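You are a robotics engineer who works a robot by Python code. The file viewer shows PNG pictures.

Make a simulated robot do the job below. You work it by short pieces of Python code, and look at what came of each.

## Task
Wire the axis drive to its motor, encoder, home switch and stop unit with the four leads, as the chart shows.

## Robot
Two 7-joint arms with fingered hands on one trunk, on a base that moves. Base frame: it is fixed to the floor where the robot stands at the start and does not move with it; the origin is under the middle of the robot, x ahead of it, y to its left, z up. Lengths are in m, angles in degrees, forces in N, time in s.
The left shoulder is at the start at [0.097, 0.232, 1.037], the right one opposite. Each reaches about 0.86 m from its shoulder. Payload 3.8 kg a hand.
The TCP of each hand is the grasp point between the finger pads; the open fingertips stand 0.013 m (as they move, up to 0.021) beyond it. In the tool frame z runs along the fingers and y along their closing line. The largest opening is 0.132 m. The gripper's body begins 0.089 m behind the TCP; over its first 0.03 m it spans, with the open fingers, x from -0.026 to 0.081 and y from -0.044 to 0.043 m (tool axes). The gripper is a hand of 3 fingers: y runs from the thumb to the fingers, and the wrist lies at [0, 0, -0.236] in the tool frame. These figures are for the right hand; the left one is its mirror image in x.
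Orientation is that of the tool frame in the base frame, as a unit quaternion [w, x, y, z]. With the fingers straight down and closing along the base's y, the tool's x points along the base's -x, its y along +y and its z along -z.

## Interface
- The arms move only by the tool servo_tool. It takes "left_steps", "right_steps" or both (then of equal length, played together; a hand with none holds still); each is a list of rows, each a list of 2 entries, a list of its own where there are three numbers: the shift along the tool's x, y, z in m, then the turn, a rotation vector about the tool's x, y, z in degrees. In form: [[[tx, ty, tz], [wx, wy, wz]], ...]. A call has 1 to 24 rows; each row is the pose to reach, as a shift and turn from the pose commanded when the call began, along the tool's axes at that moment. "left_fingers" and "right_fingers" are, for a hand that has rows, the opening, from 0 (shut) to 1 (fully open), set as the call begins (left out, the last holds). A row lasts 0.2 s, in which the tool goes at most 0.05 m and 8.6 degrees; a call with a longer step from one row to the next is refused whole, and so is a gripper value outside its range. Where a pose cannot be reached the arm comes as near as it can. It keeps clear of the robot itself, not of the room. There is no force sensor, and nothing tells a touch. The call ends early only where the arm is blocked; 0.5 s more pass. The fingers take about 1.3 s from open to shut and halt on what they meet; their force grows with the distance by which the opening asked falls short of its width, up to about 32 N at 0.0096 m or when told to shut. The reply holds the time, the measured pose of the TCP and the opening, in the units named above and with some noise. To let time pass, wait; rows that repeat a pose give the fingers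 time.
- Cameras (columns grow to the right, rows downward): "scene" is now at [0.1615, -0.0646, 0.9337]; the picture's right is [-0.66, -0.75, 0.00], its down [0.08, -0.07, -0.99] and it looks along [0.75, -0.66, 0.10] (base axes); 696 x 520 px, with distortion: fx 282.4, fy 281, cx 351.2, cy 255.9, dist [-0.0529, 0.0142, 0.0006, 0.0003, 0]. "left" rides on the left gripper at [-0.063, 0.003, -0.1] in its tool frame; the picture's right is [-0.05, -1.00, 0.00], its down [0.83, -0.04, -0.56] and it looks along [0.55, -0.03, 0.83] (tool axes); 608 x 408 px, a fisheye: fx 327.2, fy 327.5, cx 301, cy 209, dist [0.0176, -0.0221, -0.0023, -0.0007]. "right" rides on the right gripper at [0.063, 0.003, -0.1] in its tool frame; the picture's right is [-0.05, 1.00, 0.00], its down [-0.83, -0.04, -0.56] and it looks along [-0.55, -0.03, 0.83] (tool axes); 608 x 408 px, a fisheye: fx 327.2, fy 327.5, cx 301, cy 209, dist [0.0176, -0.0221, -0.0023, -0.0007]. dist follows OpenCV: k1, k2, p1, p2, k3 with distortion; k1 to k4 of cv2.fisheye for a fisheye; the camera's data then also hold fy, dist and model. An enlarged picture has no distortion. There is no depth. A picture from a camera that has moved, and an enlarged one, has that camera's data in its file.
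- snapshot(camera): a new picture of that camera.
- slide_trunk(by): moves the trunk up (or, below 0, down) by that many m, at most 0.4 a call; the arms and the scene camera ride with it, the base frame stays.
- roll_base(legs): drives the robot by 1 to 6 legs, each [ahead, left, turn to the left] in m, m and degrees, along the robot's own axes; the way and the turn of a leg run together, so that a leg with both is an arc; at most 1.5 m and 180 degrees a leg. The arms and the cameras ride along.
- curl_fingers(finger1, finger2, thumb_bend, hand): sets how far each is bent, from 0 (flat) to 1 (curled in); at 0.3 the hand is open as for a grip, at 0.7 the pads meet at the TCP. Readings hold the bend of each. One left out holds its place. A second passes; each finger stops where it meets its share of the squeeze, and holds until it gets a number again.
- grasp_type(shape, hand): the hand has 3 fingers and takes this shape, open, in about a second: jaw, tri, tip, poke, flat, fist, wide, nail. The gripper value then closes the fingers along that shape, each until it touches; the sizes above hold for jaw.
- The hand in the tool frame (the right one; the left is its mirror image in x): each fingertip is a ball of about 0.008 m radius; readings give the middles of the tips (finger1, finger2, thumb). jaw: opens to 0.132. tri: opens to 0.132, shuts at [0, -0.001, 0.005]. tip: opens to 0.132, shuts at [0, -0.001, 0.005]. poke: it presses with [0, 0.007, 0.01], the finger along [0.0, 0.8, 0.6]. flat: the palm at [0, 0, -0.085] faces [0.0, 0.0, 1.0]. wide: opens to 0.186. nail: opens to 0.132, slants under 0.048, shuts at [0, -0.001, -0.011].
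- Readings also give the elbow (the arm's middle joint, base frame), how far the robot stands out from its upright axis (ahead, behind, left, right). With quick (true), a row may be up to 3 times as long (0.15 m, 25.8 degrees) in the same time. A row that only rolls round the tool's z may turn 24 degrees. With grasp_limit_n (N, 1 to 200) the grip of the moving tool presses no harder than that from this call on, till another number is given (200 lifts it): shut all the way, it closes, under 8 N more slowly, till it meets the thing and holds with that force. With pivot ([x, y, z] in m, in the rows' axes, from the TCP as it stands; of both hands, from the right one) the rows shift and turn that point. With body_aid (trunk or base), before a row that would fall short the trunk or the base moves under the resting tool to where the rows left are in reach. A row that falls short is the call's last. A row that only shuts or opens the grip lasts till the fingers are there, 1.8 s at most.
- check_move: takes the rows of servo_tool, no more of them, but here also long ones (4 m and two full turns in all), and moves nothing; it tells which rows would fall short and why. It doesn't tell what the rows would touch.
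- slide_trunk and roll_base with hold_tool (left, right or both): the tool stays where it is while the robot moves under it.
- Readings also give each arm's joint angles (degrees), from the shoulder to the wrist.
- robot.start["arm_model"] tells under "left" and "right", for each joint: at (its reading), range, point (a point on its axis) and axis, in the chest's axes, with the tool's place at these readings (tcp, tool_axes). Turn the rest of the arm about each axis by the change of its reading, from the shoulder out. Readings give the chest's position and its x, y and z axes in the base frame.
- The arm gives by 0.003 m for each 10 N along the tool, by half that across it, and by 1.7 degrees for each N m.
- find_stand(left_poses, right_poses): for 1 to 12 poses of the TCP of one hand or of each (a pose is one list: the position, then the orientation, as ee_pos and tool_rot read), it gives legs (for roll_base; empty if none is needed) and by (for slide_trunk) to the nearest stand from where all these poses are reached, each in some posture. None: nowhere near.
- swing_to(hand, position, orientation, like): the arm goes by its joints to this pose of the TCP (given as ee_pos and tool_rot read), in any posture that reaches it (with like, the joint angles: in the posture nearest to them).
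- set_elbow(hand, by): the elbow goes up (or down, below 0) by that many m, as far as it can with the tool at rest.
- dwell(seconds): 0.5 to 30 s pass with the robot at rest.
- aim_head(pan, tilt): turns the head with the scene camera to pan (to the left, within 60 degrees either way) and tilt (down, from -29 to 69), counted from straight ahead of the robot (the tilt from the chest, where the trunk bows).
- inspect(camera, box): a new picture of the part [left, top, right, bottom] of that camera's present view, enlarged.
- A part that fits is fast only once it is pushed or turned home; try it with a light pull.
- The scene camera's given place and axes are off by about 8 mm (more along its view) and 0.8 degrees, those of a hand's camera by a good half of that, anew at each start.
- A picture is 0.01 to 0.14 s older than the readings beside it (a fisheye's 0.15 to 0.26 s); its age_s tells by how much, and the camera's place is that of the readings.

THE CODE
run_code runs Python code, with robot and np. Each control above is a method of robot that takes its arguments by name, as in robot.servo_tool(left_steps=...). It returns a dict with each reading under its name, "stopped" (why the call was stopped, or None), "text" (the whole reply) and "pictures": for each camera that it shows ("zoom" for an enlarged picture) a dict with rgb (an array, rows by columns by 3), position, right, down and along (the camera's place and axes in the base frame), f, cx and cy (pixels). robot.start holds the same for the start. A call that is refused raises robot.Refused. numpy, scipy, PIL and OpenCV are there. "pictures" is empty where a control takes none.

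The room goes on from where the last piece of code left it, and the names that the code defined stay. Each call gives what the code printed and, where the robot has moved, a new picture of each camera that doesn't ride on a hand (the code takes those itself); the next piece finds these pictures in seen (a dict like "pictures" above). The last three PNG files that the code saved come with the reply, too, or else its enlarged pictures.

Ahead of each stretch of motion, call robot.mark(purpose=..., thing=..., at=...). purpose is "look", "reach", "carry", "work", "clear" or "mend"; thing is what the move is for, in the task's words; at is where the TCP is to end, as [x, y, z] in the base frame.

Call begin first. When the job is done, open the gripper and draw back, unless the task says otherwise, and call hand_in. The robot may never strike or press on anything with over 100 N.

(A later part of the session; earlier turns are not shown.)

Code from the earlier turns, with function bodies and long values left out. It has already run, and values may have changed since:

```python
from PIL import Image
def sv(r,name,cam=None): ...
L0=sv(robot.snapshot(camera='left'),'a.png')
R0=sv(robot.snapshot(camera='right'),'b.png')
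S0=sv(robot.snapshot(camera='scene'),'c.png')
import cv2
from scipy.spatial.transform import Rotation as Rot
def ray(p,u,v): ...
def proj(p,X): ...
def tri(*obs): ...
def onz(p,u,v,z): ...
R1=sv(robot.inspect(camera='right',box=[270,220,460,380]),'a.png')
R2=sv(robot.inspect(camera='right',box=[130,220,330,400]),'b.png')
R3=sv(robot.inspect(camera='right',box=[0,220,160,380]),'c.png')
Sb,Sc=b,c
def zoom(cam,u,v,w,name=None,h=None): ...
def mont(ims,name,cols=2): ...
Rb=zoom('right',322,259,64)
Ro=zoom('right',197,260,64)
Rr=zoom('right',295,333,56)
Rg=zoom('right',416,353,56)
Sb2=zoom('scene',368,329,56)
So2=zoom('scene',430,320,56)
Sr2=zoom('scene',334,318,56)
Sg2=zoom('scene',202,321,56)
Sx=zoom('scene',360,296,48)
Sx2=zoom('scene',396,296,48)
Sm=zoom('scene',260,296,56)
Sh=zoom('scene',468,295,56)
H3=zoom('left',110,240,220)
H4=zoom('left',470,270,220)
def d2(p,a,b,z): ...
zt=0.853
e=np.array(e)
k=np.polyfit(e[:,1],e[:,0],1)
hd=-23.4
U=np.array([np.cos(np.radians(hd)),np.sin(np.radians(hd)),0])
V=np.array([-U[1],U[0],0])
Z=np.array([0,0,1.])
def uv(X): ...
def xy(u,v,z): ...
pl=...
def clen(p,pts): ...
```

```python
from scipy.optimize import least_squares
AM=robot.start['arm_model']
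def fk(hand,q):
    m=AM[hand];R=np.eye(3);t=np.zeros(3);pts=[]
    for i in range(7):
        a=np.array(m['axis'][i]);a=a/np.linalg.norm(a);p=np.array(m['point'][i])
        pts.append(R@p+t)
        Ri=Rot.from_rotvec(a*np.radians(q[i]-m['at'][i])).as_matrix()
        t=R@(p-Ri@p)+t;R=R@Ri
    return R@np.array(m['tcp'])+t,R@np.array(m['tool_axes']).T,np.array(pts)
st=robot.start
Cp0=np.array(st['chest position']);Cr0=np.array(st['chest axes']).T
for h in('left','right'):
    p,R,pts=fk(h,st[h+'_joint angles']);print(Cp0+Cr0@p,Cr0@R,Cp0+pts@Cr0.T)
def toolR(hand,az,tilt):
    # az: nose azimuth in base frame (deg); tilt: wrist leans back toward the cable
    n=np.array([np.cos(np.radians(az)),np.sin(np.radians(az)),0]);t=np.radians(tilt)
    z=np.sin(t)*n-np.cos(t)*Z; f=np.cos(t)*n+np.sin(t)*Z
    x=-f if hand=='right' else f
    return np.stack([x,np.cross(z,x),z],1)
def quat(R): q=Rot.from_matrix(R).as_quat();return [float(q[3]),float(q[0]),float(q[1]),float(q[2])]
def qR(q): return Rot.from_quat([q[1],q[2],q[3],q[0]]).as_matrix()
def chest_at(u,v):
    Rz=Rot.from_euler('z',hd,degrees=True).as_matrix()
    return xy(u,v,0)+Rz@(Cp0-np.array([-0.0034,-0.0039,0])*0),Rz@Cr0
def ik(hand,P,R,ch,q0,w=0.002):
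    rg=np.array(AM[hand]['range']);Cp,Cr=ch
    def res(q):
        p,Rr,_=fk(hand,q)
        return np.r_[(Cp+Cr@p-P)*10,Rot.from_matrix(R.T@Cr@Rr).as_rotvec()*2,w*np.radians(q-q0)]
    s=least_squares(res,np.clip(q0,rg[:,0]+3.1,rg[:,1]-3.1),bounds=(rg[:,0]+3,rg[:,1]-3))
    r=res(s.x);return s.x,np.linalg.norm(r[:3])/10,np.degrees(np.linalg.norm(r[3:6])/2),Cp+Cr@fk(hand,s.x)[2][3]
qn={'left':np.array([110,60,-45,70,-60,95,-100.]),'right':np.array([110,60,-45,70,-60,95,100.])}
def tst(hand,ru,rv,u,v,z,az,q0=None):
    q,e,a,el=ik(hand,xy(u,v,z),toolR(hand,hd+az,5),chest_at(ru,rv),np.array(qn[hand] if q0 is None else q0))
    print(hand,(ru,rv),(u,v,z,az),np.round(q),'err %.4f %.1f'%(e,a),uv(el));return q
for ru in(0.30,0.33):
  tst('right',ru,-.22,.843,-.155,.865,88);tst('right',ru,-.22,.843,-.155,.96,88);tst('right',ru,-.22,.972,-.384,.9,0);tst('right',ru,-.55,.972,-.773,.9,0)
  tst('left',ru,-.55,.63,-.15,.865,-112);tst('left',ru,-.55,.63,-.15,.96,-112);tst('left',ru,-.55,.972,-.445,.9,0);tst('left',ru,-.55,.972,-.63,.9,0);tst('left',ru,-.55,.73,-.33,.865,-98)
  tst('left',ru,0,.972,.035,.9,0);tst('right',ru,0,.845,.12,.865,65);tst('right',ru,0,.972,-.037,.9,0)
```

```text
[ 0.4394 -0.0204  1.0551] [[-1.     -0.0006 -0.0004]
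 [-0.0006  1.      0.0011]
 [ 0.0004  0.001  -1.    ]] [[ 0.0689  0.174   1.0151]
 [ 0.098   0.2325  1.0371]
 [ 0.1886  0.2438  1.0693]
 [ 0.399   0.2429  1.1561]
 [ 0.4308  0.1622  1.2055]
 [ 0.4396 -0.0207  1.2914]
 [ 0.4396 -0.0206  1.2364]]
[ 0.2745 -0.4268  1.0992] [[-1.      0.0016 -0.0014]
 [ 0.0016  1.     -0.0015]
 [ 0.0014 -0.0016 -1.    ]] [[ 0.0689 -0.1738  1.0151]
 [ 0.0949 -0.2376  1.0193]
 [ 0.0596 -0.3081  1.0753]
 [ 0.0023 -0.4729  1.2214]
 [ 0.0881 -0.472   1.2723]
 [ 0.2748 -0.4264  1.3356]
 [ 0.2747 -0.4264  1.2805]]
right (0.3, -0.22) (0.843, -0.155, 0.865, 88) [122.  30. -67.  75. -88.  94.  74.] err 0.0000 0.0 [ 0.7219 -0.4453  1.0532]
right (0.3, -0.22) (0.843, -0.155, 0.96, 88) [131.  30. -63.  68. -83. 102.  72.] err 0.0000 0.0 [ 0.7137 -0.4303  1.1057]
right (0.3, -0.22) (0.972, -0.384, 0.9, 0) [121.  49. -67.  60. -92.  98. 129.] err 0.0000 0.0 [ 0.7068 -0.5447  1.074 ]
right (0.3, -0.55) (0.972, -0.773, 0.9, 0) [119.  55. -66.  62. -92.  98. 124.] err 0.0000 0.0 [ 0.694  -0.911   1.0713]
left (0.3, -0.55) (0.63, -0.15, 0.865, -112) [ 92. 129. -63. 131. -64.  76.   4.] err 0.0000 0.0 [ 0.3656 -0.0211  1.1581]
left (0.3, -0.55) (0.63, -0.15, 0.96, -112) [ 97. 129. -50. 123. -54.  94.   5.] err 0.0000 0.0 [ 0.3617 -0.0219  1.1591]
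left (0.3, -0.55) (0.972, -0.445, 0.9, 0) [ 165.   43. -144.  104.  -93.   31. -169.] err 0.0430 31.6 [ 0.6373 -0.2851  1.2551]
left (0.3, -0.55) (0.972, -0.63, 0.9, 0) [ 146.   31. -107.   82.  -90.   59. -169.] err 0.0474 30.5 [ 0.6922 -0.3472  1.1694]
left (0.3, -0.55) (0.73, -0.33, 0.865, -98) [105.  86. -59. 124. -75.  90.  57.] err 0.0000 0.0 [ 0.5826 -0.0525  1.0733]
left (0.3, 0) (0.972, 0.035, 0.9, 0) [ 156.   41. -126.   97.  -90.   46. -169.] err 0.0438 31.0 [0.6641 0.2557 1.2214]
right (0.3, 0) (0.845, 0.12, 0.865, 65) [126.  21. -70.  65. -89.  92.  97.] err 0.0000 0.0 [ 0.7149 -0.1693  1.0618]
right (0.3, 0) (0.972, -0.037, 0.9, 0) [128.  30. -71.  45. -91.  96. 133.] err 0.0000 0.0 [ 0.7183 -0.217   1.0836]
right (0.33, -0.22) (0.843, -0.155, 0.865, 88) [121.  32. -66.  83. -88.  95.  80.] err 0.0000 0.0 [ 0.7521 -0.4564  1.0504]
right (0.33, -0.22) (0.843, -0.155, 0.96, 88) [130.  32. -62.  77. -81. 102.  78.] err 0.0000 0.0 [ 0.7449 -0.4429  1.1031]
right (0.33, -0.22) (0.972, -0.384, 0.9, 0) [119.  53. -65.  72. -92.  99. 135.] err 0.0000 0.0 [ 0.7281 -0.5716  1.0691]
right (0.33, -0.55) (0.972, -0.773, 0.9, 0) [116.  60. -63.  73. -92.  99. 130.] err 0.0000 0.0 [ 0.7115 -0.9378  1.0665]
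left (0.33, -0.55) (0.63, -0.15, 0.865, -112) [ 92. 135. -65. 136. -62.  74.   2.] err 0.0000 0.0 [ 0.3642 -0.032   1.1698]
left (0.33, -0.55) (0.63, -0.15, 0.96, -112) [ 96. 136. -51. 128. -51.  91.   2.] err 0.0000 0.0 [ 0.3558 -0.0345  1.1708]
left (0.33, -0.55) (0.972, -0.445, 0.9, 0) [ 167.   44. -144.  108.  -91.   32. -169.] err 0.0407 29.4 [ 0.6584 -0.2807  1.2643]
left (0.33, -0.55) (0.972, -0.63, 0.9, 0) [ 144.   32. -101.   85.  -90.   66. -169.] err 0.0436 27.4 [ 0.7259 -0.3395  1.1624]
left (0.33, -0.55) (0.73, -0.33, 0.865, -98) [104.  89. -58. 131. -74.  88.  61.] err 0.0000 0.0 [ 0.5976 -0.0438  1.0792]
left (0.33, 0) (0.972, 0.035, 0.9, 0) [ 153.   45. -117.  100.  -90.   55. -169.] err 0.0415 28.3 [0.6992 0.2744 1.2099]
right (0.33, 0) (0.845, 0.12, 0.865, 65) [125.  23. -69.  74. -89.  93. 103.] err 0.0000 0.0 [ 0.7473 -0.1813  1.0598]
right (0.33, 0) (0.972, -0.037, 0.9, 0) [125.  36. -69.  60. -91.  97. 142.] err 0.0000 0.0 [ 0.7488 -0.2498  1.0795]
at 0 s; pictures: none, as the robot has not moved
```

```python
qn['left']=np.array([110,60,-60,70,-80,95,100.]);qn['right']=np.array([115,50,-65,70,-85,95,100.])
for ru,rv in((0.31,-.31),(0.32,-.32),(.32,-.35)):
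  tst('right',ru,rv,.843,-.155,.865,88);tst('right',ru,rv,.843,-.155,.95,88);tst('right',ru,rv,.975,-.384,.9,0);tst('right',ru,rv,.975,-.773,.9,0);tst('right',ru,rv,.985,-.773,.9,0)
tst('left',.31,-.31,.66,.05,1.05,-112)
for rv in(-.6,-.65):
  tst('left',.32,rv,.63,-.15,.865,-112);tst('left',.32,rv,.975,-.445,.9,0);tst('left',.32,rv,.975,-.63,.9,0)
tst('left',.32,-.36,.73,-.335,.865,-98);tst('left',.32,-.36,.975,.035,.9,0);tst('left',.32,-.36,.975,-.324,.9,0)
Lz=zoom('left',290,255,290,'a.png')
Rz=zoom('right',520,85,168,'b.png')
```

```text
right (0.31, -0.31) (0.843, -0.155, 0.865, 88) [127.  15. -68.  57. -89.  93.  73.] err 0.0000 0.0 [ 0.7157 -0.4436  1.0602]
right (0.31, -0.31) (0.843, -0.155, 0.95, 88) [136.  14. -65.  50. -85. 100.  69.] err 0.0000 0.0 [ 0.7026 -0.4286  1.1083]
right (0.31, -0.31) (0.975, -0.384, 0.9, 0) [125.  38. -69.  55. -92.  97. 135.] err 0.0000 0.0 [ 0.7281 -0.5712  1.0792]
right (0.31, -0.31) (0.975, -0.773, 0.9, 0) [116.  69. -68.  41. -91.  96.  89.] err 0.0000 0.0 [ 0.6629 -0.7391  1.0775]
right (0.31, -0.31) (0.985, -0.773, 0.9, 0) [118.  66. -69.  34. -92.  96.  86.] err 0.0000 0.0 [ 0.6752 -0.7217  1.0792]
right (0.32, -0.32) (0.843, -0.155, 0.865, 88) [127.  14. -68.  58. -89.  93.  74.] err 0.0000 0.0 [ 0.7235 -0.4472  1.0605]
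right (0.32, -0.32) (0.843, -0.155, 0.95, 88) [136.  13. -65.  50. -85. 100.  71.] err 0.0000 0.0 [ 0.7102 -0.4327  1.1087]
right (0.32, -0.32) (0.975, -0.384, 0.9, 0) [125.  38. -69.  58. -92.  97. 138.] err 0.0000 0.0 [ 0.738  -0.5825  1.0788]
right (0.32, -0.32) (0.975, -0.773, 0.9, 0) [114.  72. -67.  49. -90.  96.  94.] err 0.0000 0.0 [ 0.6614 -0.7636  1.0763]
right (0.32, -0.32) (0.985, -0.773, 0.9, 0) [116.  69. -67.  44. -91.  96.  91.] err 0.0000 0.0 [ 0.6719 -0.7506  1.077 ]
right (0.32, -0.35) (0.843, -0.155, 0.865, 88) [130.   7. -69.  48. -89.  92.  71.] err 0.0000 0.0 [ 0.7078 -0.4402  1.0635]
right (0.32, -0.35) (0.843, -0.155, 0.95, 88) [139.   5. -65.  38. -85.  99.  66.] err 0.0000 0.0 [ 0.6889 -0.4217  1.1121]
right (0.32, -0.35) (0.975, -0.384, 0.9, 0) [126.  33. -70.  53. -92.  97. 138.] err 0.0000 0.0 [ 0.7391 -0.5842  1.0805]
right (0.32, -0.35) (0.975, -0.773, 0.9, 0) [114.  72. -66.  55. -90.  97. 100.] err 0.0000 0.0 [ 0.6621 -0.793   1.0755]
right (0.32, -0.35) (0.985, -0.773, 0.9, 0) [115.  70. -67.  50. -90.  97.  97.] err 0.0000 0.0 [ 0.6714 -0.7815  1.076 ]
left (0.31, -0.31) (0.66, 0.05, 1.05, -112) [ 63. 117.   4. 110. -48. 111.  18.] err 0.0000 0.0 [0.4427 0.2178 1.1564]
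left (0.32, -0.6) (0.63, -0.15, 0.865, -112) [116. 134. -86. 127. -69.  85.  -4.] err 0.0000 0.0 [ 0.3472 -0.0632  1.1201]
left (0.32, -0.6) (0.975, -0.445, 0.9, 0) [120.  50. -66.  66. -92.  98. 133.] err 0.0000 0.0 [ 0.7239 -0.2652  1.0727]
left (0.32, -0.6) (0.975, -0.63, 0.9, 0) [130.  21. -71.  38. -92.  96. 136.] err 0.0000 0.0 [ 0.7305 -0.4384  1.0845]
left (0.32, -0.65) (0.63, -0.15, 0.865, -112) [116. 135. -89. 119. -70.  86. -14.] err 0.0000 0.0 [ 0.3397 -0.1145  1.1182]
left (0.32, -0.65) (0.975, -0.445, 0.9, 0) [118.  56. -65.  68. -91.  98. 129.] err 0.0000 0.0 [ 0.7114 -0.2829  1.0712]
left (0.32, -0.65) (0.975, -0.63, 0.9, 0) [127.  31. -69.  51. -92.  97. 138.] err 0.0000 0.0 [ 0.7389 -0.43    1.0805]
left (0.32, -0.36) (0.73, -0.335, 0.865, -98) [114.  49. -61. 117. -83.  96.  86.] err 0.0000 0.0 [ 0.7253 -0.0216  1.0412]
left (0.32, -0.36) (0.975, 0.035, 0.9, 0) [113.  71. -64.  59. -91.  97. 104.] err 0.0000 0.0 [0.6656 0.0798 1.0721]
left (0.32, -0.36) (0.975, -0.324, 0.9, 0) [126.  33. -69.  54. -92.  97. 138.] err 0.0000 0.0 [ 0.7394 -0.1239  1.0794]
at 0 s; pictures: a.png, b.png
```

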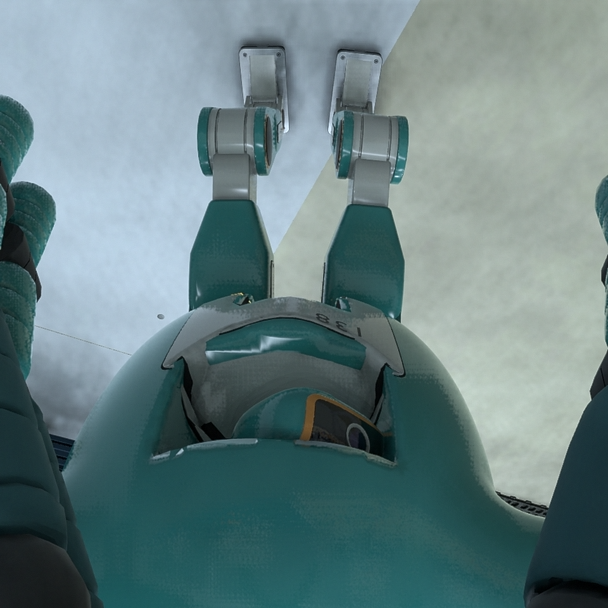

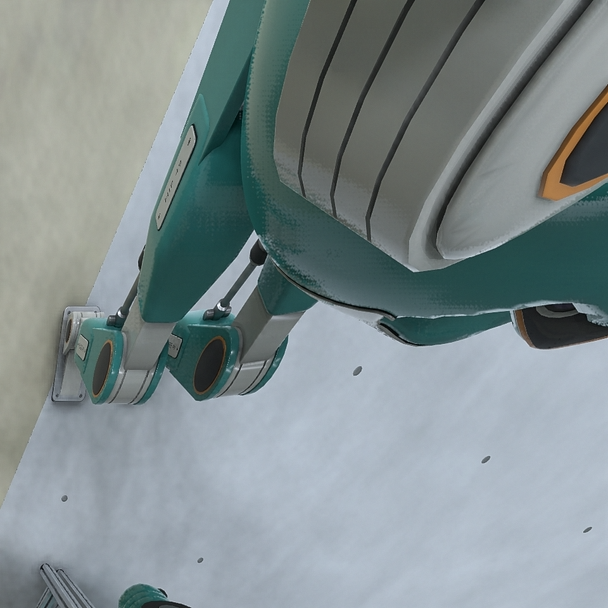

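```python
for q in [(420,345),(480,337),(560,349),(604,345),(330,305),(200,400),(120,404)]:
    o,d=ray(Rz,*q)
    print(q,[ (o+d*(y-o[1])/d[1]) for y in(-0.1,0.0)])
for q in [(290,297),(290,455),(235,108),(360,50)]:
    o,d=ray(Lz,*q);print(q,[o+d*(x-o[0])/d[0] for x in(0.15,0.2,0.25)])
print(robot.find_stand(right_poses=[list(xy(.975,-.773,.9))+quat(toolR('right',hd,5)),list(xy(.843,-.155,.865))+quat(toolR('right',hd+88,5))]))
```

```text
(420, 345) [array([ 0.1686, -0.1   ,  0.906 ]), array([ 0.1555, -0.    ,  0.8154])]
(480, 337) [array([ 0.1712, -0.1   ,  0.9371]), array([0.1589, 0.    , 0.856 ])]
(560, 349) [array([ 0.1839, -0.1   ,  0.9753]), array([0.1756, 0.    , 0.906 ])]
(604, 345) [array([ 0.1852, -0.1   ,  0.9895]), array([0.1773, 0.    , 0.9245])]
(330, 305) [array([ 0.1259, -0.1   ,  0.8177]), array([0.0996, 0.    , 0.6997])]
(200, 400) [array([ 0.1761, -0.1   ,  0.6765]), array([0.1654, 0.    , 0.515 ])]
(120, 404) [array([ 0.1574, -0.1   ,  0.4201]), array([0.1408, 0.    , 0.1795])]
(290, 297) [array([ 0.15  , -0.0019,  0.7921]), array([ 0.2   , -0.0042,  0.8437]), array([ 0.25  , -0.0066,  0.8952])]
(290, 455) [array([ 0.15  , -0.0107,  0.9409]), array([ 0.2   , -0.0118,  0.9713]), array([ 0.25  , -0.0129,  1.0018])]
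(235, 108) [array([0.15  , 0.1006, 0.4097]), array([0.2   , 0.0837, 0.5156]), array([0.25  , 0.0668, 0.6214])]
(360, 50) [array([ 0.15  , -0.0935,  0.1311]), array([ 0.2   , -0.0829,  0.2765]), array([ 0.25  , -0.0722,  0.422 ])]
{'stopped': None, 'text': 'legs: [[0.225, -0.45, 0.0]]\nby: 0.1', 'legs': [[0.225, -0.45, 0.0]], 'by': 0.1, 'pictures': {}}
at 0 s; pictures: scene
```

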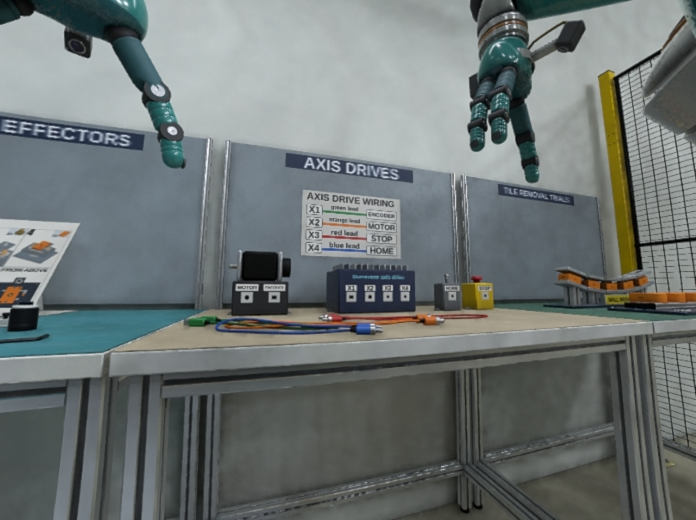

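```python
state={'r':robot.start}
def leg_to(u,v,heading=None):
    heading=hd if heading is None else heading
    x,y,h=state['r']['robot x, y, heading']
    D=xy(u,v,0)[:2]-np.array([x,y]);c,s=np.cos(np.radians(h)),np.sin(np.radians(h))
    D=np.array([[c,s],[-s,c]])@D;th=np.radians(heading-h)
    if abs(th)>1e-3:
        Vm=np.array([[np.sin(th),-(1-np.cos(th))],[1-np.cos(th),np.sin(th)]])/th;D=np.linalg.solve(Vm,D)
    return [float(D[0]),float(D[1]),float(np.degrees(th))]
lg=leg_to(.315,-.32);print(lg)
robot.mark(purpose='reach',thing='red lead',at=list(map(float,xy(.843,-.155,.862))))
r=robot.roll_base(legs=[lg]);state['r']=r;print(r['text'])
r=robot.aim_head(pan=0,tilt=8);state['r']=r
x,y,h=r['robot x, y, heading'];print(uv(np.array([x,y,0])),h)
```

```text
[0.2478204647261074, -0.375323861784951, -23.4]
clock: 4.2
left_ee_pos: [0.5518, -0.6089, 1.0551]
left_tool_rot: [0.0, 0.21, 0.978, 0.0]
left_gripper_width: 0.1319
left_shape: jaw
left_bend: [0.3, 0.3, 0.3]
left_fingertips: [[-0.0119, 0.0739, 0.0054], [0.0125, 0.0735, 0.005], [-0.0004, -0.0746, 0.0034]]
left_joint angles: [137.8, 36.9, -55.7, 85.6, -70.6, 115.2, -2.7]
left_elbow: [0.6246, -0.3474, 1.1564]
right_ee_pos: [0.2355, -0.9105, 1.099]
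right_tool_rot: [0.0, 0.209, 0.978, 0.0]
right_gripper_width: 0.1319
right_shape: jaw
right_bend: [0.3, 0.3, 0.3]
right_fingertips: [[0.0122, 0.0732, 0.0051], [-0.0119, 0.0736, 0.0053], [0.0003, -0.0747, 0.0043]]
right_joint angles: [82.6, 145.2, -26.0, 108.7, -41.1, 108.3, 103.8]
right_elbow: [-0.0313, -0.8387, 1.2212]
trunk travel left (down, up): [-0.325, 0.157]
robot x, y, heading: [0.1639, -0.4092, -24.2]
stands out: [0.526, 0.283, 0.311, 0.547]
chest position: [0.2076, -0.4312, 1.0234]
chest axes: [[0.7821, -0.352, -0.5141], [0.4105, 0.9119, 0.0001], [0.4688, -0.2112, 0.8577]]
head pan, tilt: [-41.5, -5.8]
[ 0.313  -0.3105  0.    ] -24.2
at 6 s; pictures: scene
```

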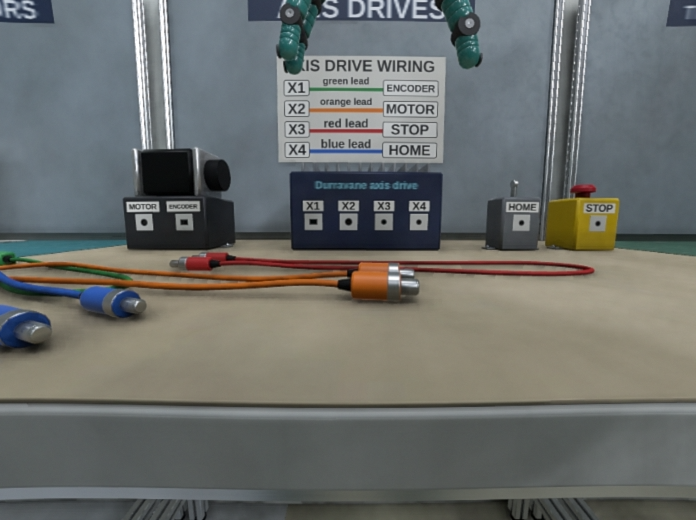

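```python
S1=seen['scene']
L1=sv(robot.snapshot(camera='left'),'a.png');Rr1=sv(robot.snapshot(camera='right'),'b.png')
SOCK={n:xy(.993,v,.899) for n,v in dict(X1=-.260,X2=-.320,X3=-.381,X4=-.442,HOME=-.626,STOP=-.769,MOT=.038,ENC=-.034).items()}
def rect(p,C,e1,e2,half,res=0.0001):
    n=int(2*half/res);g=(np.arange(n)+.5)*res-half
    A,B=np.meshgrid(g,g);P=C+A[...,None]*e1+B[...,None]*e2
    q=proj(p,P.reshape(-1,3)).reshape(n,n,2).astype(np.float32)
    return cv2.remap(p['rgb'],q[...,0],q[...,1],cv2.INTER_LINEAR)
def zoomat(cam,base,X,w):
    u,v=proj(base,X)[0];H,W=base['rgb'].shape[:2]
    h=w*520/696 if cam=='scene' else w
    u=np.clip(u,w/2,W-w/2-1);v=np.clip(v,h/2,H-h/2-1)
    p=zoom(cam,u,v,w);p['cam']=cam;return p
ZS1={n:zoomat('scene',S1,X,80) for n,X in SOCK.items()}
mont([rect(ZS1[n],SOCK[n],-V,-Z,.03,.0002) for n in SOCK],'c.png',4)
```

```text
at 6 s; pictures: a.png, b.png, c.png
```

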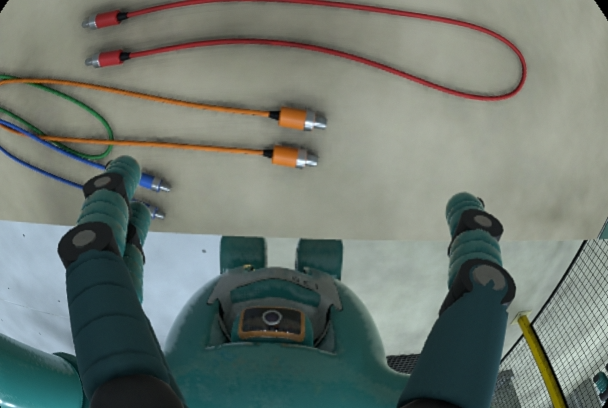

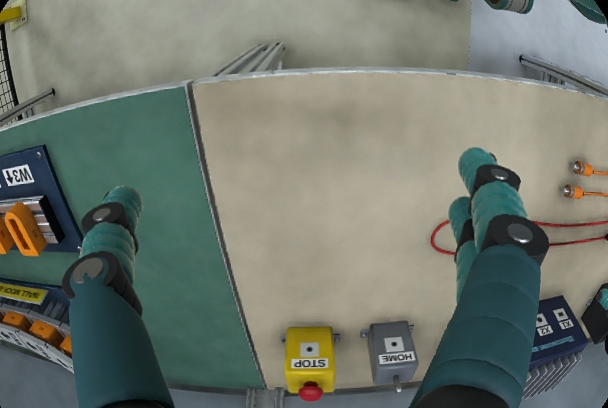

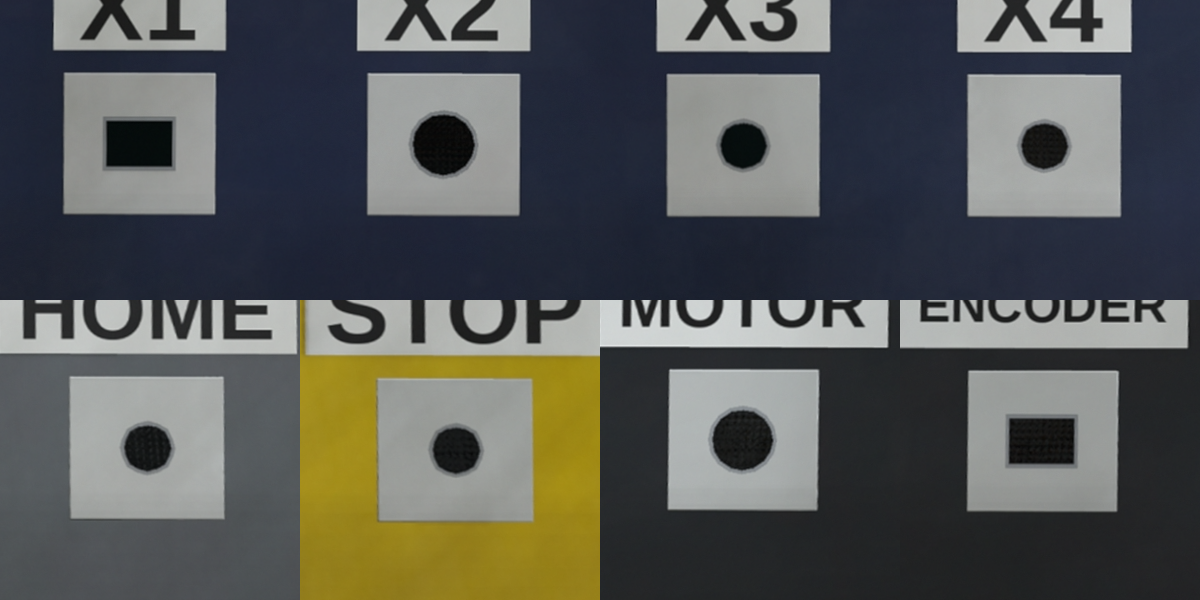

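```python
OFF={'scene':np.zeros(6),'right':np.zeros(6),'left':np.zeros(6)}
def cor(p,off=None):
    off=OFF[p['cam']] if off is None else off
    R=np.stack([p['right'],p['down'],p['along']],1);u_,_,vt=np.linalg.svd(R);R=u_@vt
    q=dict(p);q['position']=np.array(p['position'])+R@off[:3]
    R=R@Rot.from_rotvec(off[3:]).as_matrix();q['right'],q['down'],q['along']=R.T
    return q
for p in(Sx,Sx2,Sm,Sh,Sb,Sc,Sb2,So2,Sr2,Sg2,S0,S1):p['cam']='scene'
for p in(R0,R1,R2,R3,Rb,Ro,Rr,Rg,Rr1):p['cam']='right'
L1['cam']='left';L0['cam']='left'
def hole(p,C,half=.02,res=.0001):
    pc=cor(p);im=rect(pc,C,-V,-Z,half,res);g=cv2.GaussianBlur(im.astype(np.float32).min(2),(0,0),1.5)
    n=g.shape[0];hi=np.percentile(g,85);lo=np.percentile(g,2)
    m=(g<lo+(hi-lo)*.35).astype(np.uint8)
    k,lab,stt,cen=cv2.connectedComponentsWithStats(m);best=None
    for i in range(1,k):
        x,y,w,h,a=stt[i]
        if x==0 or y==0 or x+w==n or y+h==n: continue
        if 45e-6<a*res*res<170e-6 and a/(w*h)>.65 and (best is None or a>stt[best][4]): best=i
    if best is None: return None,im
    c=(cen[best]+.5)*res-half;X=C-V*c[0]-Z*c[1]
    im=im.copy();cv2.drawMarker(im,tuple(int(t) for t in cen[best]),(255,0,0),cv2.MARKER_CROSS,30,1)
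    return proj(pc,X)[0],im
OBS=[];ims=[]
def addobs(p,n,C=None):
    q,im=hole(p,SOCK[n] if C is None else C);ims.append(cv2.resize(im,(200,200)))
    if q is None: print('miss',n,p['cam']);return
    OBS.append((p,n,q))
for n in SOCK: addobs(ZS1[n],n)
for p,n in[(Sx,'X1'),(Sx,'X2'),(Sx2,'X3'),(Sx2,'X4'),(Sm,'MOT'),(Sm,'ENC'),(Sh,'HOME'),(Sh,'STOP')]: addobs(p,n,SOCK[n]-.004*V-.003*Z)
for p,n in[(R2,'X1'),(R2,'X2'),(R2,'ENC'),(R3,'HOME'),(R3,'STOP')]: addobs(p,n,SOCK[n]+.006*V)
ZR1={n:zoomat('right',Rr1,SOCK[n],70) for n in('STOP','HOME','X1','X2')}
for n in ZR1: addobs(ZR1[n],n)
mont(ims,'a.png',7)
```

```text
at 6 s; pictures: a.png
```

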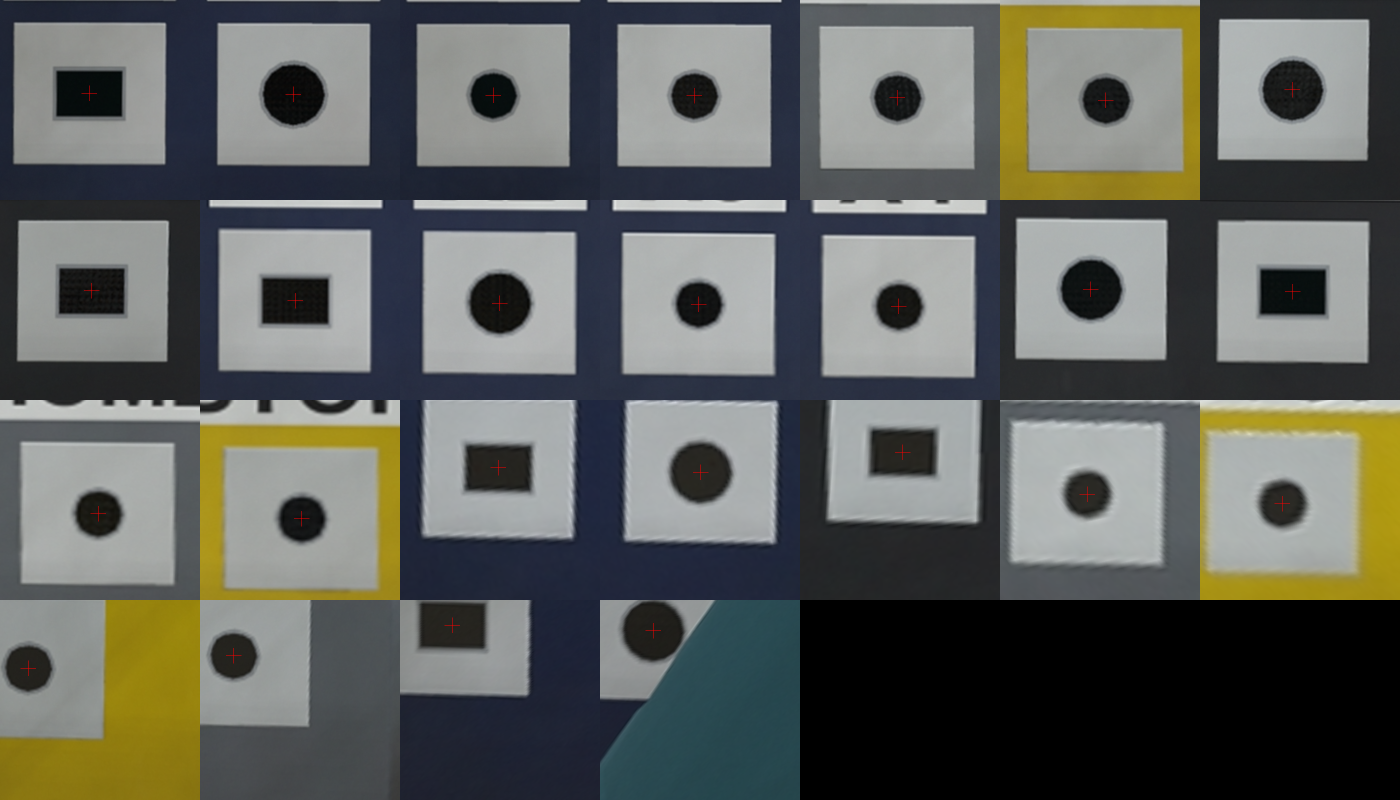

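```python
for p,n,q in OBS: p.setdefault('stand',0 if (p['position'][1]>-0.43 and p['position'][0]<0.22) else 1)
print([(p['cam'],p['stand']) for p,n,q in OBS])
PTS=dict(SOCK);STAND={}
def shifted(p,s):
    if s is None: return p
    q=dict(p);Rz=Rot.from_euler('z',s[2]).as_matrix();c0=xy(.8,-.3,0)
    q['position']=Rz@(p['position']-c0)+c0+np.array([s[0],s[1],0])
    for k in('right','down','along'):q[k]=Rz@p[k]
    return q
def bundle(cur,verbose=True,ssig=(.01,.01,.01),extra=None):
    names=sorted({n for p,n,q in OBS});cams=['scene','right','left'];sts=sorted({p['stand'] for p,n,q in OBS}-{cur})
    x0=np.r_[np.concatenate([OFF[c] for c in cams]),np.concatenate([PTS[n] for n in names]),np.zeros(3*len(sts))]
    loc=[]
    for p,n,q in OBS:
        o,d=ray(p,*q);R=np.stack([p['right'],p['down'],p['along']],1);u_,_,vt=np.linalg.svd(R);R=u_@vt
        loc.append((np.array(p['position']),R,R.T@d))
    c0=xy(.8,-.3,0)
    def un(x):
        return {c:x[6*i:6*i+6] for i,c in enumerate(cams)},{n:x[18+3*i:21+3*i] for i,n in enumerate(names)},{s:x[18+3*len(names)+3*i:][:3] for i,s in enumerate(sts)}
    def res(x,raw=False):
        of,P,S=un(x);out=[];Rc={c:Rot.from_rotvec(of[c][3:]).as_matrix() for c in cams}
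        for (p,n,q),(o,R,d) in zip(OBS,loc):
            c=p['cam'];X=P[n]
            if p['stand'] in S:
                s=S[p['stand']];cs,sn=np.cos(s[2]),np.sin(s[2]);Y=X-c0-np.array([s[0],s[1],0]);X=np.array([cs*Y[0]+sn*Y[1],-sn*Y[0]+cs*Y[1],Y[2]])+c0
            Y=Rc[c].T@(R.T@(X-o)-of[c][:3]);e=Y-d*(Y@d)
            out.append(e if raw else e/np.hypot(.0003,.0008*np.linalg.norm(Y)))
        if raw: return np.array(out)
        out=list(np.concatenate(out))
        for c,k in zip(cams,(1,.55,.55)): out+=list(of[c][:3]/(np.array([.005,.005,.008])*k))+list(of[c][3:]/(np.radians(.6)*k))
        for s in sts: out+=list(S[s]/np.array(ssig))
        so=[P[n] for n in names if n in SOCK];zm=np.mean([a[2] for a in so]);out+=[(a[2]-zm)/.0003 for a in so]
        if extra: out+=list(extra(of,P,S))
        return np.array(out)
    s=least_squares(res,x0,x_scale=.001,loss='soft_l1',f_scale=2);of,P,S=un(s.x)
    OFF.update(of);PTS.update(P);STAND.update(S)
    for n in SOCK:
        if n in P: SOCK[n]=P[n]
    if verbose:
        for c in cams: print(c,of[c][:3]*1000,np.degrees(of[c][3:]))
        for k in S: print('stand',k,S[k][:2]*1000,np.degrees(S[k][2]))
        for n in names: print(n,uv(P[n]))
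        e=np.linalg.norm(res(s.x,True),axis=1)*1000;print('res mm',np.round(e,1))
bundle(1)
Lo=zoom('left',295,137,84);Lr=zoom('left',108,40,70);Lo['cam']=Lr['cam']='left'
So=zoom('scene',380,282,100);Sr=zoom('scene',202,261,80);So['cam']=Sr['cam']='scene'
for p in(Lo,Lr,So,Sr):p['stand']=1
mont([Lo,Lr,So,Sr],'a.png')
```

```text
[('scene', 1), ('scene', 1), ('scene', 1), ('scene', 1), ('scene', 1), ('scene', 1), ('scene', 1), ('scene', 1), ('scene', 0), ('scene', 0), ('scene', 0), ('scene', 0), ('scene', 0), ('scene', 0), ('scene', 0), ('scene', 0), ('right', 0), ('right', 0), ('right', 0), ('right', 0), ('right', 0), ('right', 1), ('right', 1), ('right', 1), ('right', 1)]
scene [-1.2908 -1.7683  1.1566] [ 0.5932 -0.3278 -0.1735]
right [-0.1945 -0.8895 -0.0103] [ 0.0249 -0.565  -0.4272]
left [-0. -0. -0.] [0. 0. 0.]
stand 0 [-0.6422  3.9988] -0.07285792753406345
ENC [ 0.9926 -0.0283  0.9068]
HOME [ 0.9893 -0.6168  0.9068]
MOT [0.9928 0.0441 0.9068]
STOP [ 0.9884 -0.7579  0.9068]
X1 [ 0.9915 -0.2539  0.9068]
X2 [ 0.9911 -0.3145  0.9068]
X3 [ 0.9911 -0.375   0.9068]
X4 [ 0.9911 -0.4356  0.9068]
res mm [0.  0.  0.  0.  0.1 0.1 0.  0.1 0.1 0.1 0.1 0.  0.1 0.1 0.1 0.1 0.  0.1
 0.1 0.1 0.1 0.1 0.  0.2 0.1]
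at 6 s; pictures: a.png
```

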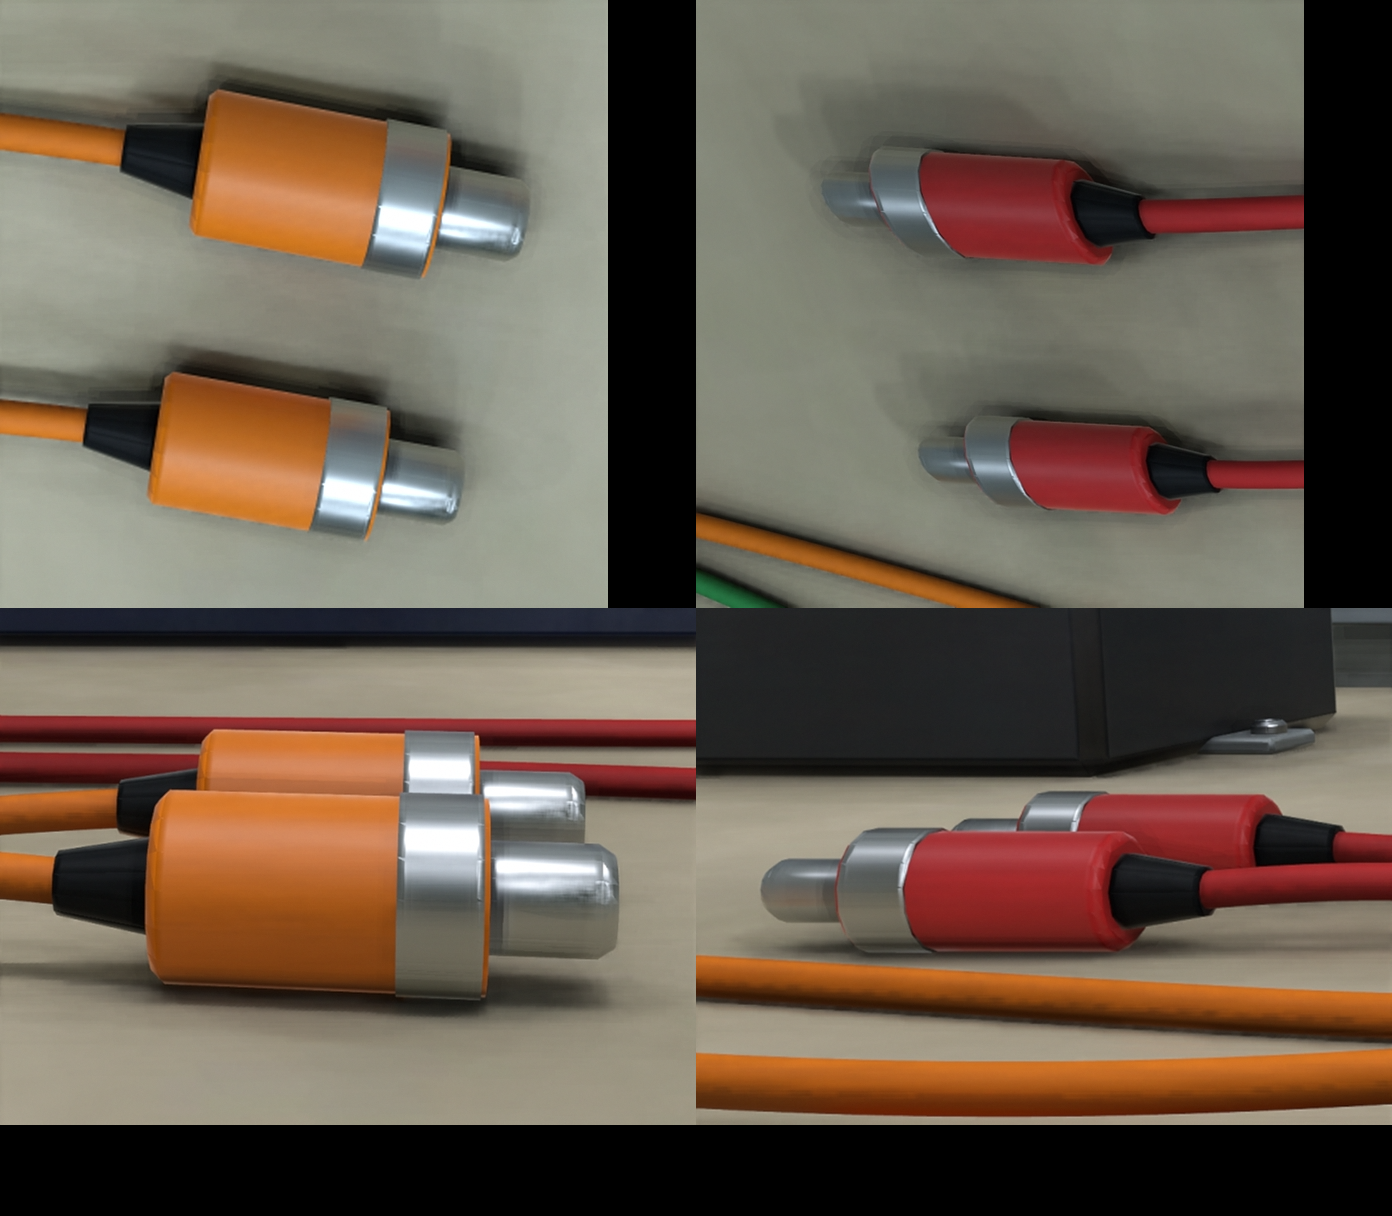

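```python
from scipy.ndimage import map_coordinates
DIM={'small':dict(L=.034,R=.008,n=.012,r=.004),'orange':dict(L=.034,R=.010,n=.012,r=.0057)}
def profile(D):
    L,R,n,r=D['L'],D['R'],D['n'],D['r']
    return np.array([(-L-.010,.0032),(-L-1e-5,.005),(-L,R-.0015),(-L+.0015,R),(-.009,R),(-.00899,R+.0003),(-.001,R+.0003),(0,R-.001),(1e-5,r),(n-.0013,r),(n,r-.0013)])
def frame(a):
    a=a/np.linalg.norm(a);e1=np.cross(Z,a);e1/=np.linalg.norm(e1);return a,e1,np.cross(a,e1)
def samples(F,a,D,o):
    # returns (segment, t, phi, kind) of outline points seen from o
    a,e1,e2=frame(a);pr=profile(D);c=o-F;cs=c@a;rho=np.hypot(c@e1,c@e2);ph0=np.arctan2(c@e2,c@e1);S=[]
    for i,nn in((3,14),(5,5),(8,8),(0,4)):
        (s0,r0),(s1,r1)=pr[i],pr[i+1];k=(r1-r0)/(s1-s0);cc=(r0+k*(cs-s0))/rho
        if abs(cc)<1:
            for sg in(1,-1):
                for t in np.linspace(.08,.92,nn): S.append((i,t,sg,0))
    for i in(4,0,2,3,6,7,9,10):
        for ph in np.linspace(0,2*np.pi,28 if i in(4,) else 20,endpoint=False):
            if i!=4 and i!=0:
                # only where the ring is an occluding edge
                ns=[]
                for j in(i-1,i):
                    d=pr[j+1]-pr[j] if j<len(pr)-1 else np.array([0,-1.])
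                    rad=np.cos(ph)*e1+np.sin(ph)*e2;P=F+a*pr[i,0]+rad*pr[i,1];ns.append((-d[1]*a+d[0]*rad)@(o-P))
                if ns[0]*ns[1]>0: continue
            S.append((i,0,ph,1))
    return np.array(S)
def spts(F,a,D,o,S):
    a,e1,e2=frame(a);pr=profile(D);c=o-F;cs=c@a;rho=np.hypot(c@e1,c@e2);ph0=np.arctan2(c@e2,c@e1)
    i=S[:,0].astype(int);j=np.minimum(i+1,len(pr)-1);t=S[:,1];ring=S[:,3]==1
    s=pr[i,0]*(1-t)+pr[j,0]*t;r=pr[i,1]*(1-t)+pr[j,1]*t;k=(pr[j,1]-pr[i,1])/(pr[j,0]-pr[i,0]+1e-12)
    ph=np.where(ring,S[:,2],ph0+S[:,2]*np.arccos(np.clip((r+k*(cs-s))/rho,-1,1)))
    rad=np.cos(ph)[:,None]*e1+np.sin(ph)[:,None]*e2;P=F+s[:,None]*a+r[:,None]*rad
    T=np.where(ring[:,None],np.cross(a,rad),a+k[:,None]*rad);return P,T
def visible(P,F,a,D,o):
    a=a/np.linalg.norm(a);pr=profile(D);d=o-P;d/=np.linalg.norm(d,axis=1)[:,None]
    Q=P[:,None]+d[:,None]*np.arange(.0005,.05,.0005)[None,:,None]-F;s=Q@a;r=np.linalg.norm(Q-s[...,None]*a,axis=2)
    return ~(r<np.interp(s,pr[:,0],pr[:,1],left=.0025,right=-1)-.00012).any(1)
def prep(p):
    if 'lab' not in p:
        lab=cv2.cvtColor(p['rgb'],cv2.COLOR_RGB2LAB).astype(np.float32);lab[...,0]*=.5;p['lab']=cv2.GaussianBlur(lab,(0,0),1.0)
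    return p['lab']
def search(p,q,nrm,k):
    lab=prep(p);ts=np.arange(-k,k+.01,.5);X=q[:,None]+nrm[:,None]*ts[None,:,None]
    c=np.stack([map_coordinates(lab[...,i],[X[...,1],X[...,0]],order=1,mode='nearest') for i in range(3)],-1)
    g=np.linalg.norm(np.gradient(c,axis=1),axis=2)*2;gw=np.minimum(g,12+.1*g)*np.exp(-.5*(ts/k)**2);j=gw.argmax(1)
    H,W=lab.shape[:2];ok=(g[np.arange(len(j)),j]>1.5)&(j>0)&(j<len(ts)-1)&(q[:,0]>3)&(q[:,0]<W-3)&(q[:,1]>3)&(q[:,1]<H-3)
    return ts[j],ok
def axis(az,el): return np.cos(el)*(np.cos(az)*U+np.sin(az)*V)+np.sin(el)*Z
def fitplug(pics,F,az,el,D,ks=(.004,.002,.001,.0006,.0004),fixz=None,free=(),occl=None,sig_el=None):
    D=dict(D);x=np.r_[F,np.radians(az),np.radians(el),[D[k] for k in free]];x0=x.copy();pcs=[cor(p) for p in pics]
    def un(x): d=dict(D);d.update(zip(free,x[5:]));return x[:3],axis(x[3],x[4]),d
    for kk in ks:
      for rep in range(2):
        M=[];F,a,d=un(x)
        for p,pc in zip(pics,pcs):
            o=pc['position'];S=samples(F,a,d,o);P,T=spts(F,a,d,o,S);v=visible(P,F,a,d,o)
            if occl: v&=~occl(P,o)
            S,P,T=S[v],P[v],T[v]
            q=proj(pc,P);t=proj(pc,P+T*1e-4)-q;t/=np.linalg.norm(t,axis=1)[:,None];n=np.stack([-t[:,1],t[:,0]],1)
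            sc=p['f']/((F-o)@pc['along']);dd,ok=search(p,q,n,max(3,kk*sc));M.append((pc,S[ok],(q+n*dd[:,None])[ok],n[ok],sc))
        def res(x):
            F,a,d=un(x);out=[((proj(pc,spts(F,a,d,pc['position'],S)[0])-q)*n).sum(1)/sc/1e-4 for pc,S,q,n,sc in M if len(S)]
            return np.concatenate(out)
        def res2(x):
            e=res(x);c=max(1.2,kk/1e-4/5);e=np.sign(e)*c*np.sqrt(np.log1p((e/c)**2))
            return np.r_[e,(x[:3]-x0[:3])/.01,[] if fixz is None else [(x[2]-fixz)/2e-5],[] if sig_el is None else [(x[4]-x0[4])/np.radians(sig_el)*5]]
        x=least_squares(res2,x,x_scale=np.r_[[.001]*3,.03,.03,[.001]*len(free)],max_nfev=15).x
    F,a,d=un(x);e=np.abs(res(x));ims=[]
    for p,(pc,S,q,n,sc) in zip(pics,M):
        im=p['rgb'].copy();o=pc['position'];S=samples(F,a,d,o);P,T=spts(F,a,d,o,S);v=visible(P,F,a,d,o)
        if occl: v&=~occl(P,o)
        for w in proj(pc,P[v]): cv2.circle(im,(int(round(w[0]*8)),int(round(w[1]*8))),12,(255,255,0),-1,cv2.LINE_AA,3)
        ims.append(im)
    return dict(F=F,a=a,az=np.degrees(x[3]),el=np.degrees(x[4]),D=d,ims=ims,med=np.median(e)/10,inl=(e<2).mean(),n=len(e))
def show(n,f): print(n,uv(f['F']),'az %.1f el %.1f med %.2fmm inl %.2f n %d'%(f['az'],f['el'],f['med'],f['inl'],f['n']),{k:round(v*1000,2) for k,v in f['D'].items()})
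# first guesses from right-camera picks, corrected
zt=.860;PL={}
for n,(p,f,r_,h) in pl.items():
    pc=shifted(cor(p),STAND[0]);F=onz(pc,*f,zt+h);B=onz(pc,*r_,zt+h);d=uv(F-B);PL[n]=(F,np.degrees(np.arctan2(d[1],d[0])));print(n,uv(F),PL[n][1])
def st0(p):
    q=shifted(p,STAND[0]);return q
Ro_,Rr_,Rb_,So2_,Sr2_,Sb2_=[st0(p) for p in(Ro,Rr,Rb,So2,Sr2,Sb2)]
fo=fitplug([Ro_,So2_,So],PL['o1'][0],PL['o1'][1],0,DIM['orange'],free=('L','R','n','r'));show('o1',fo)
fr=fitplug([Rr_,Sr2_,Sr],PL['r1'][0],PL['r1'][1],0,DIM['small'],free=('L','R','n','r'));show('r1',fr)
mont(fo['ims']+fr['ims'],'a.png',3)
```

```text
b1 [ 0.6122 -0.1771  0.868 ] -111.41035759032937
b2 [ 0.6491 -0.1914  0.868 ] -112.20664519668654
o1 [ 0.6832 -0.347   0.871 ] -97.52707388673753
o2 [ 0.7223 -0.3533  0.871 ] -98.09180683572548
r1 [ 0.7918 -0.1368  0.868 ] 90.20237702475637
r2 [ 0.8324 -0.1371  0.868 ] 88.14640369794829
g1 [0.7991 0.1388 0.869 ] 65.83558548737726
g2 [0.838  0.1262 0.868 ] 65.55690471431359
o1 [ 0.6876 -0.3487  0.8663] az -98.8 el 0.0 med 0.08mm inl 0.86 n 315 {'L': np.float64(32.3), 'R': np.float64(9.5), 'n': np.float64(11.18), 'r': np.float64(5.48)}
r1 [ 0.7963 -0.1358  0.8659] az 92.4 el 3.3 med 0.11mm inl 0.70 n 289 {'L': np.float64(32.45), 'R': np.float64(7.25), 'n': np.float64(11.56), 'r': np.float64(0.93)}
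at 6 s; pictures: none, as the robot has not moved
```

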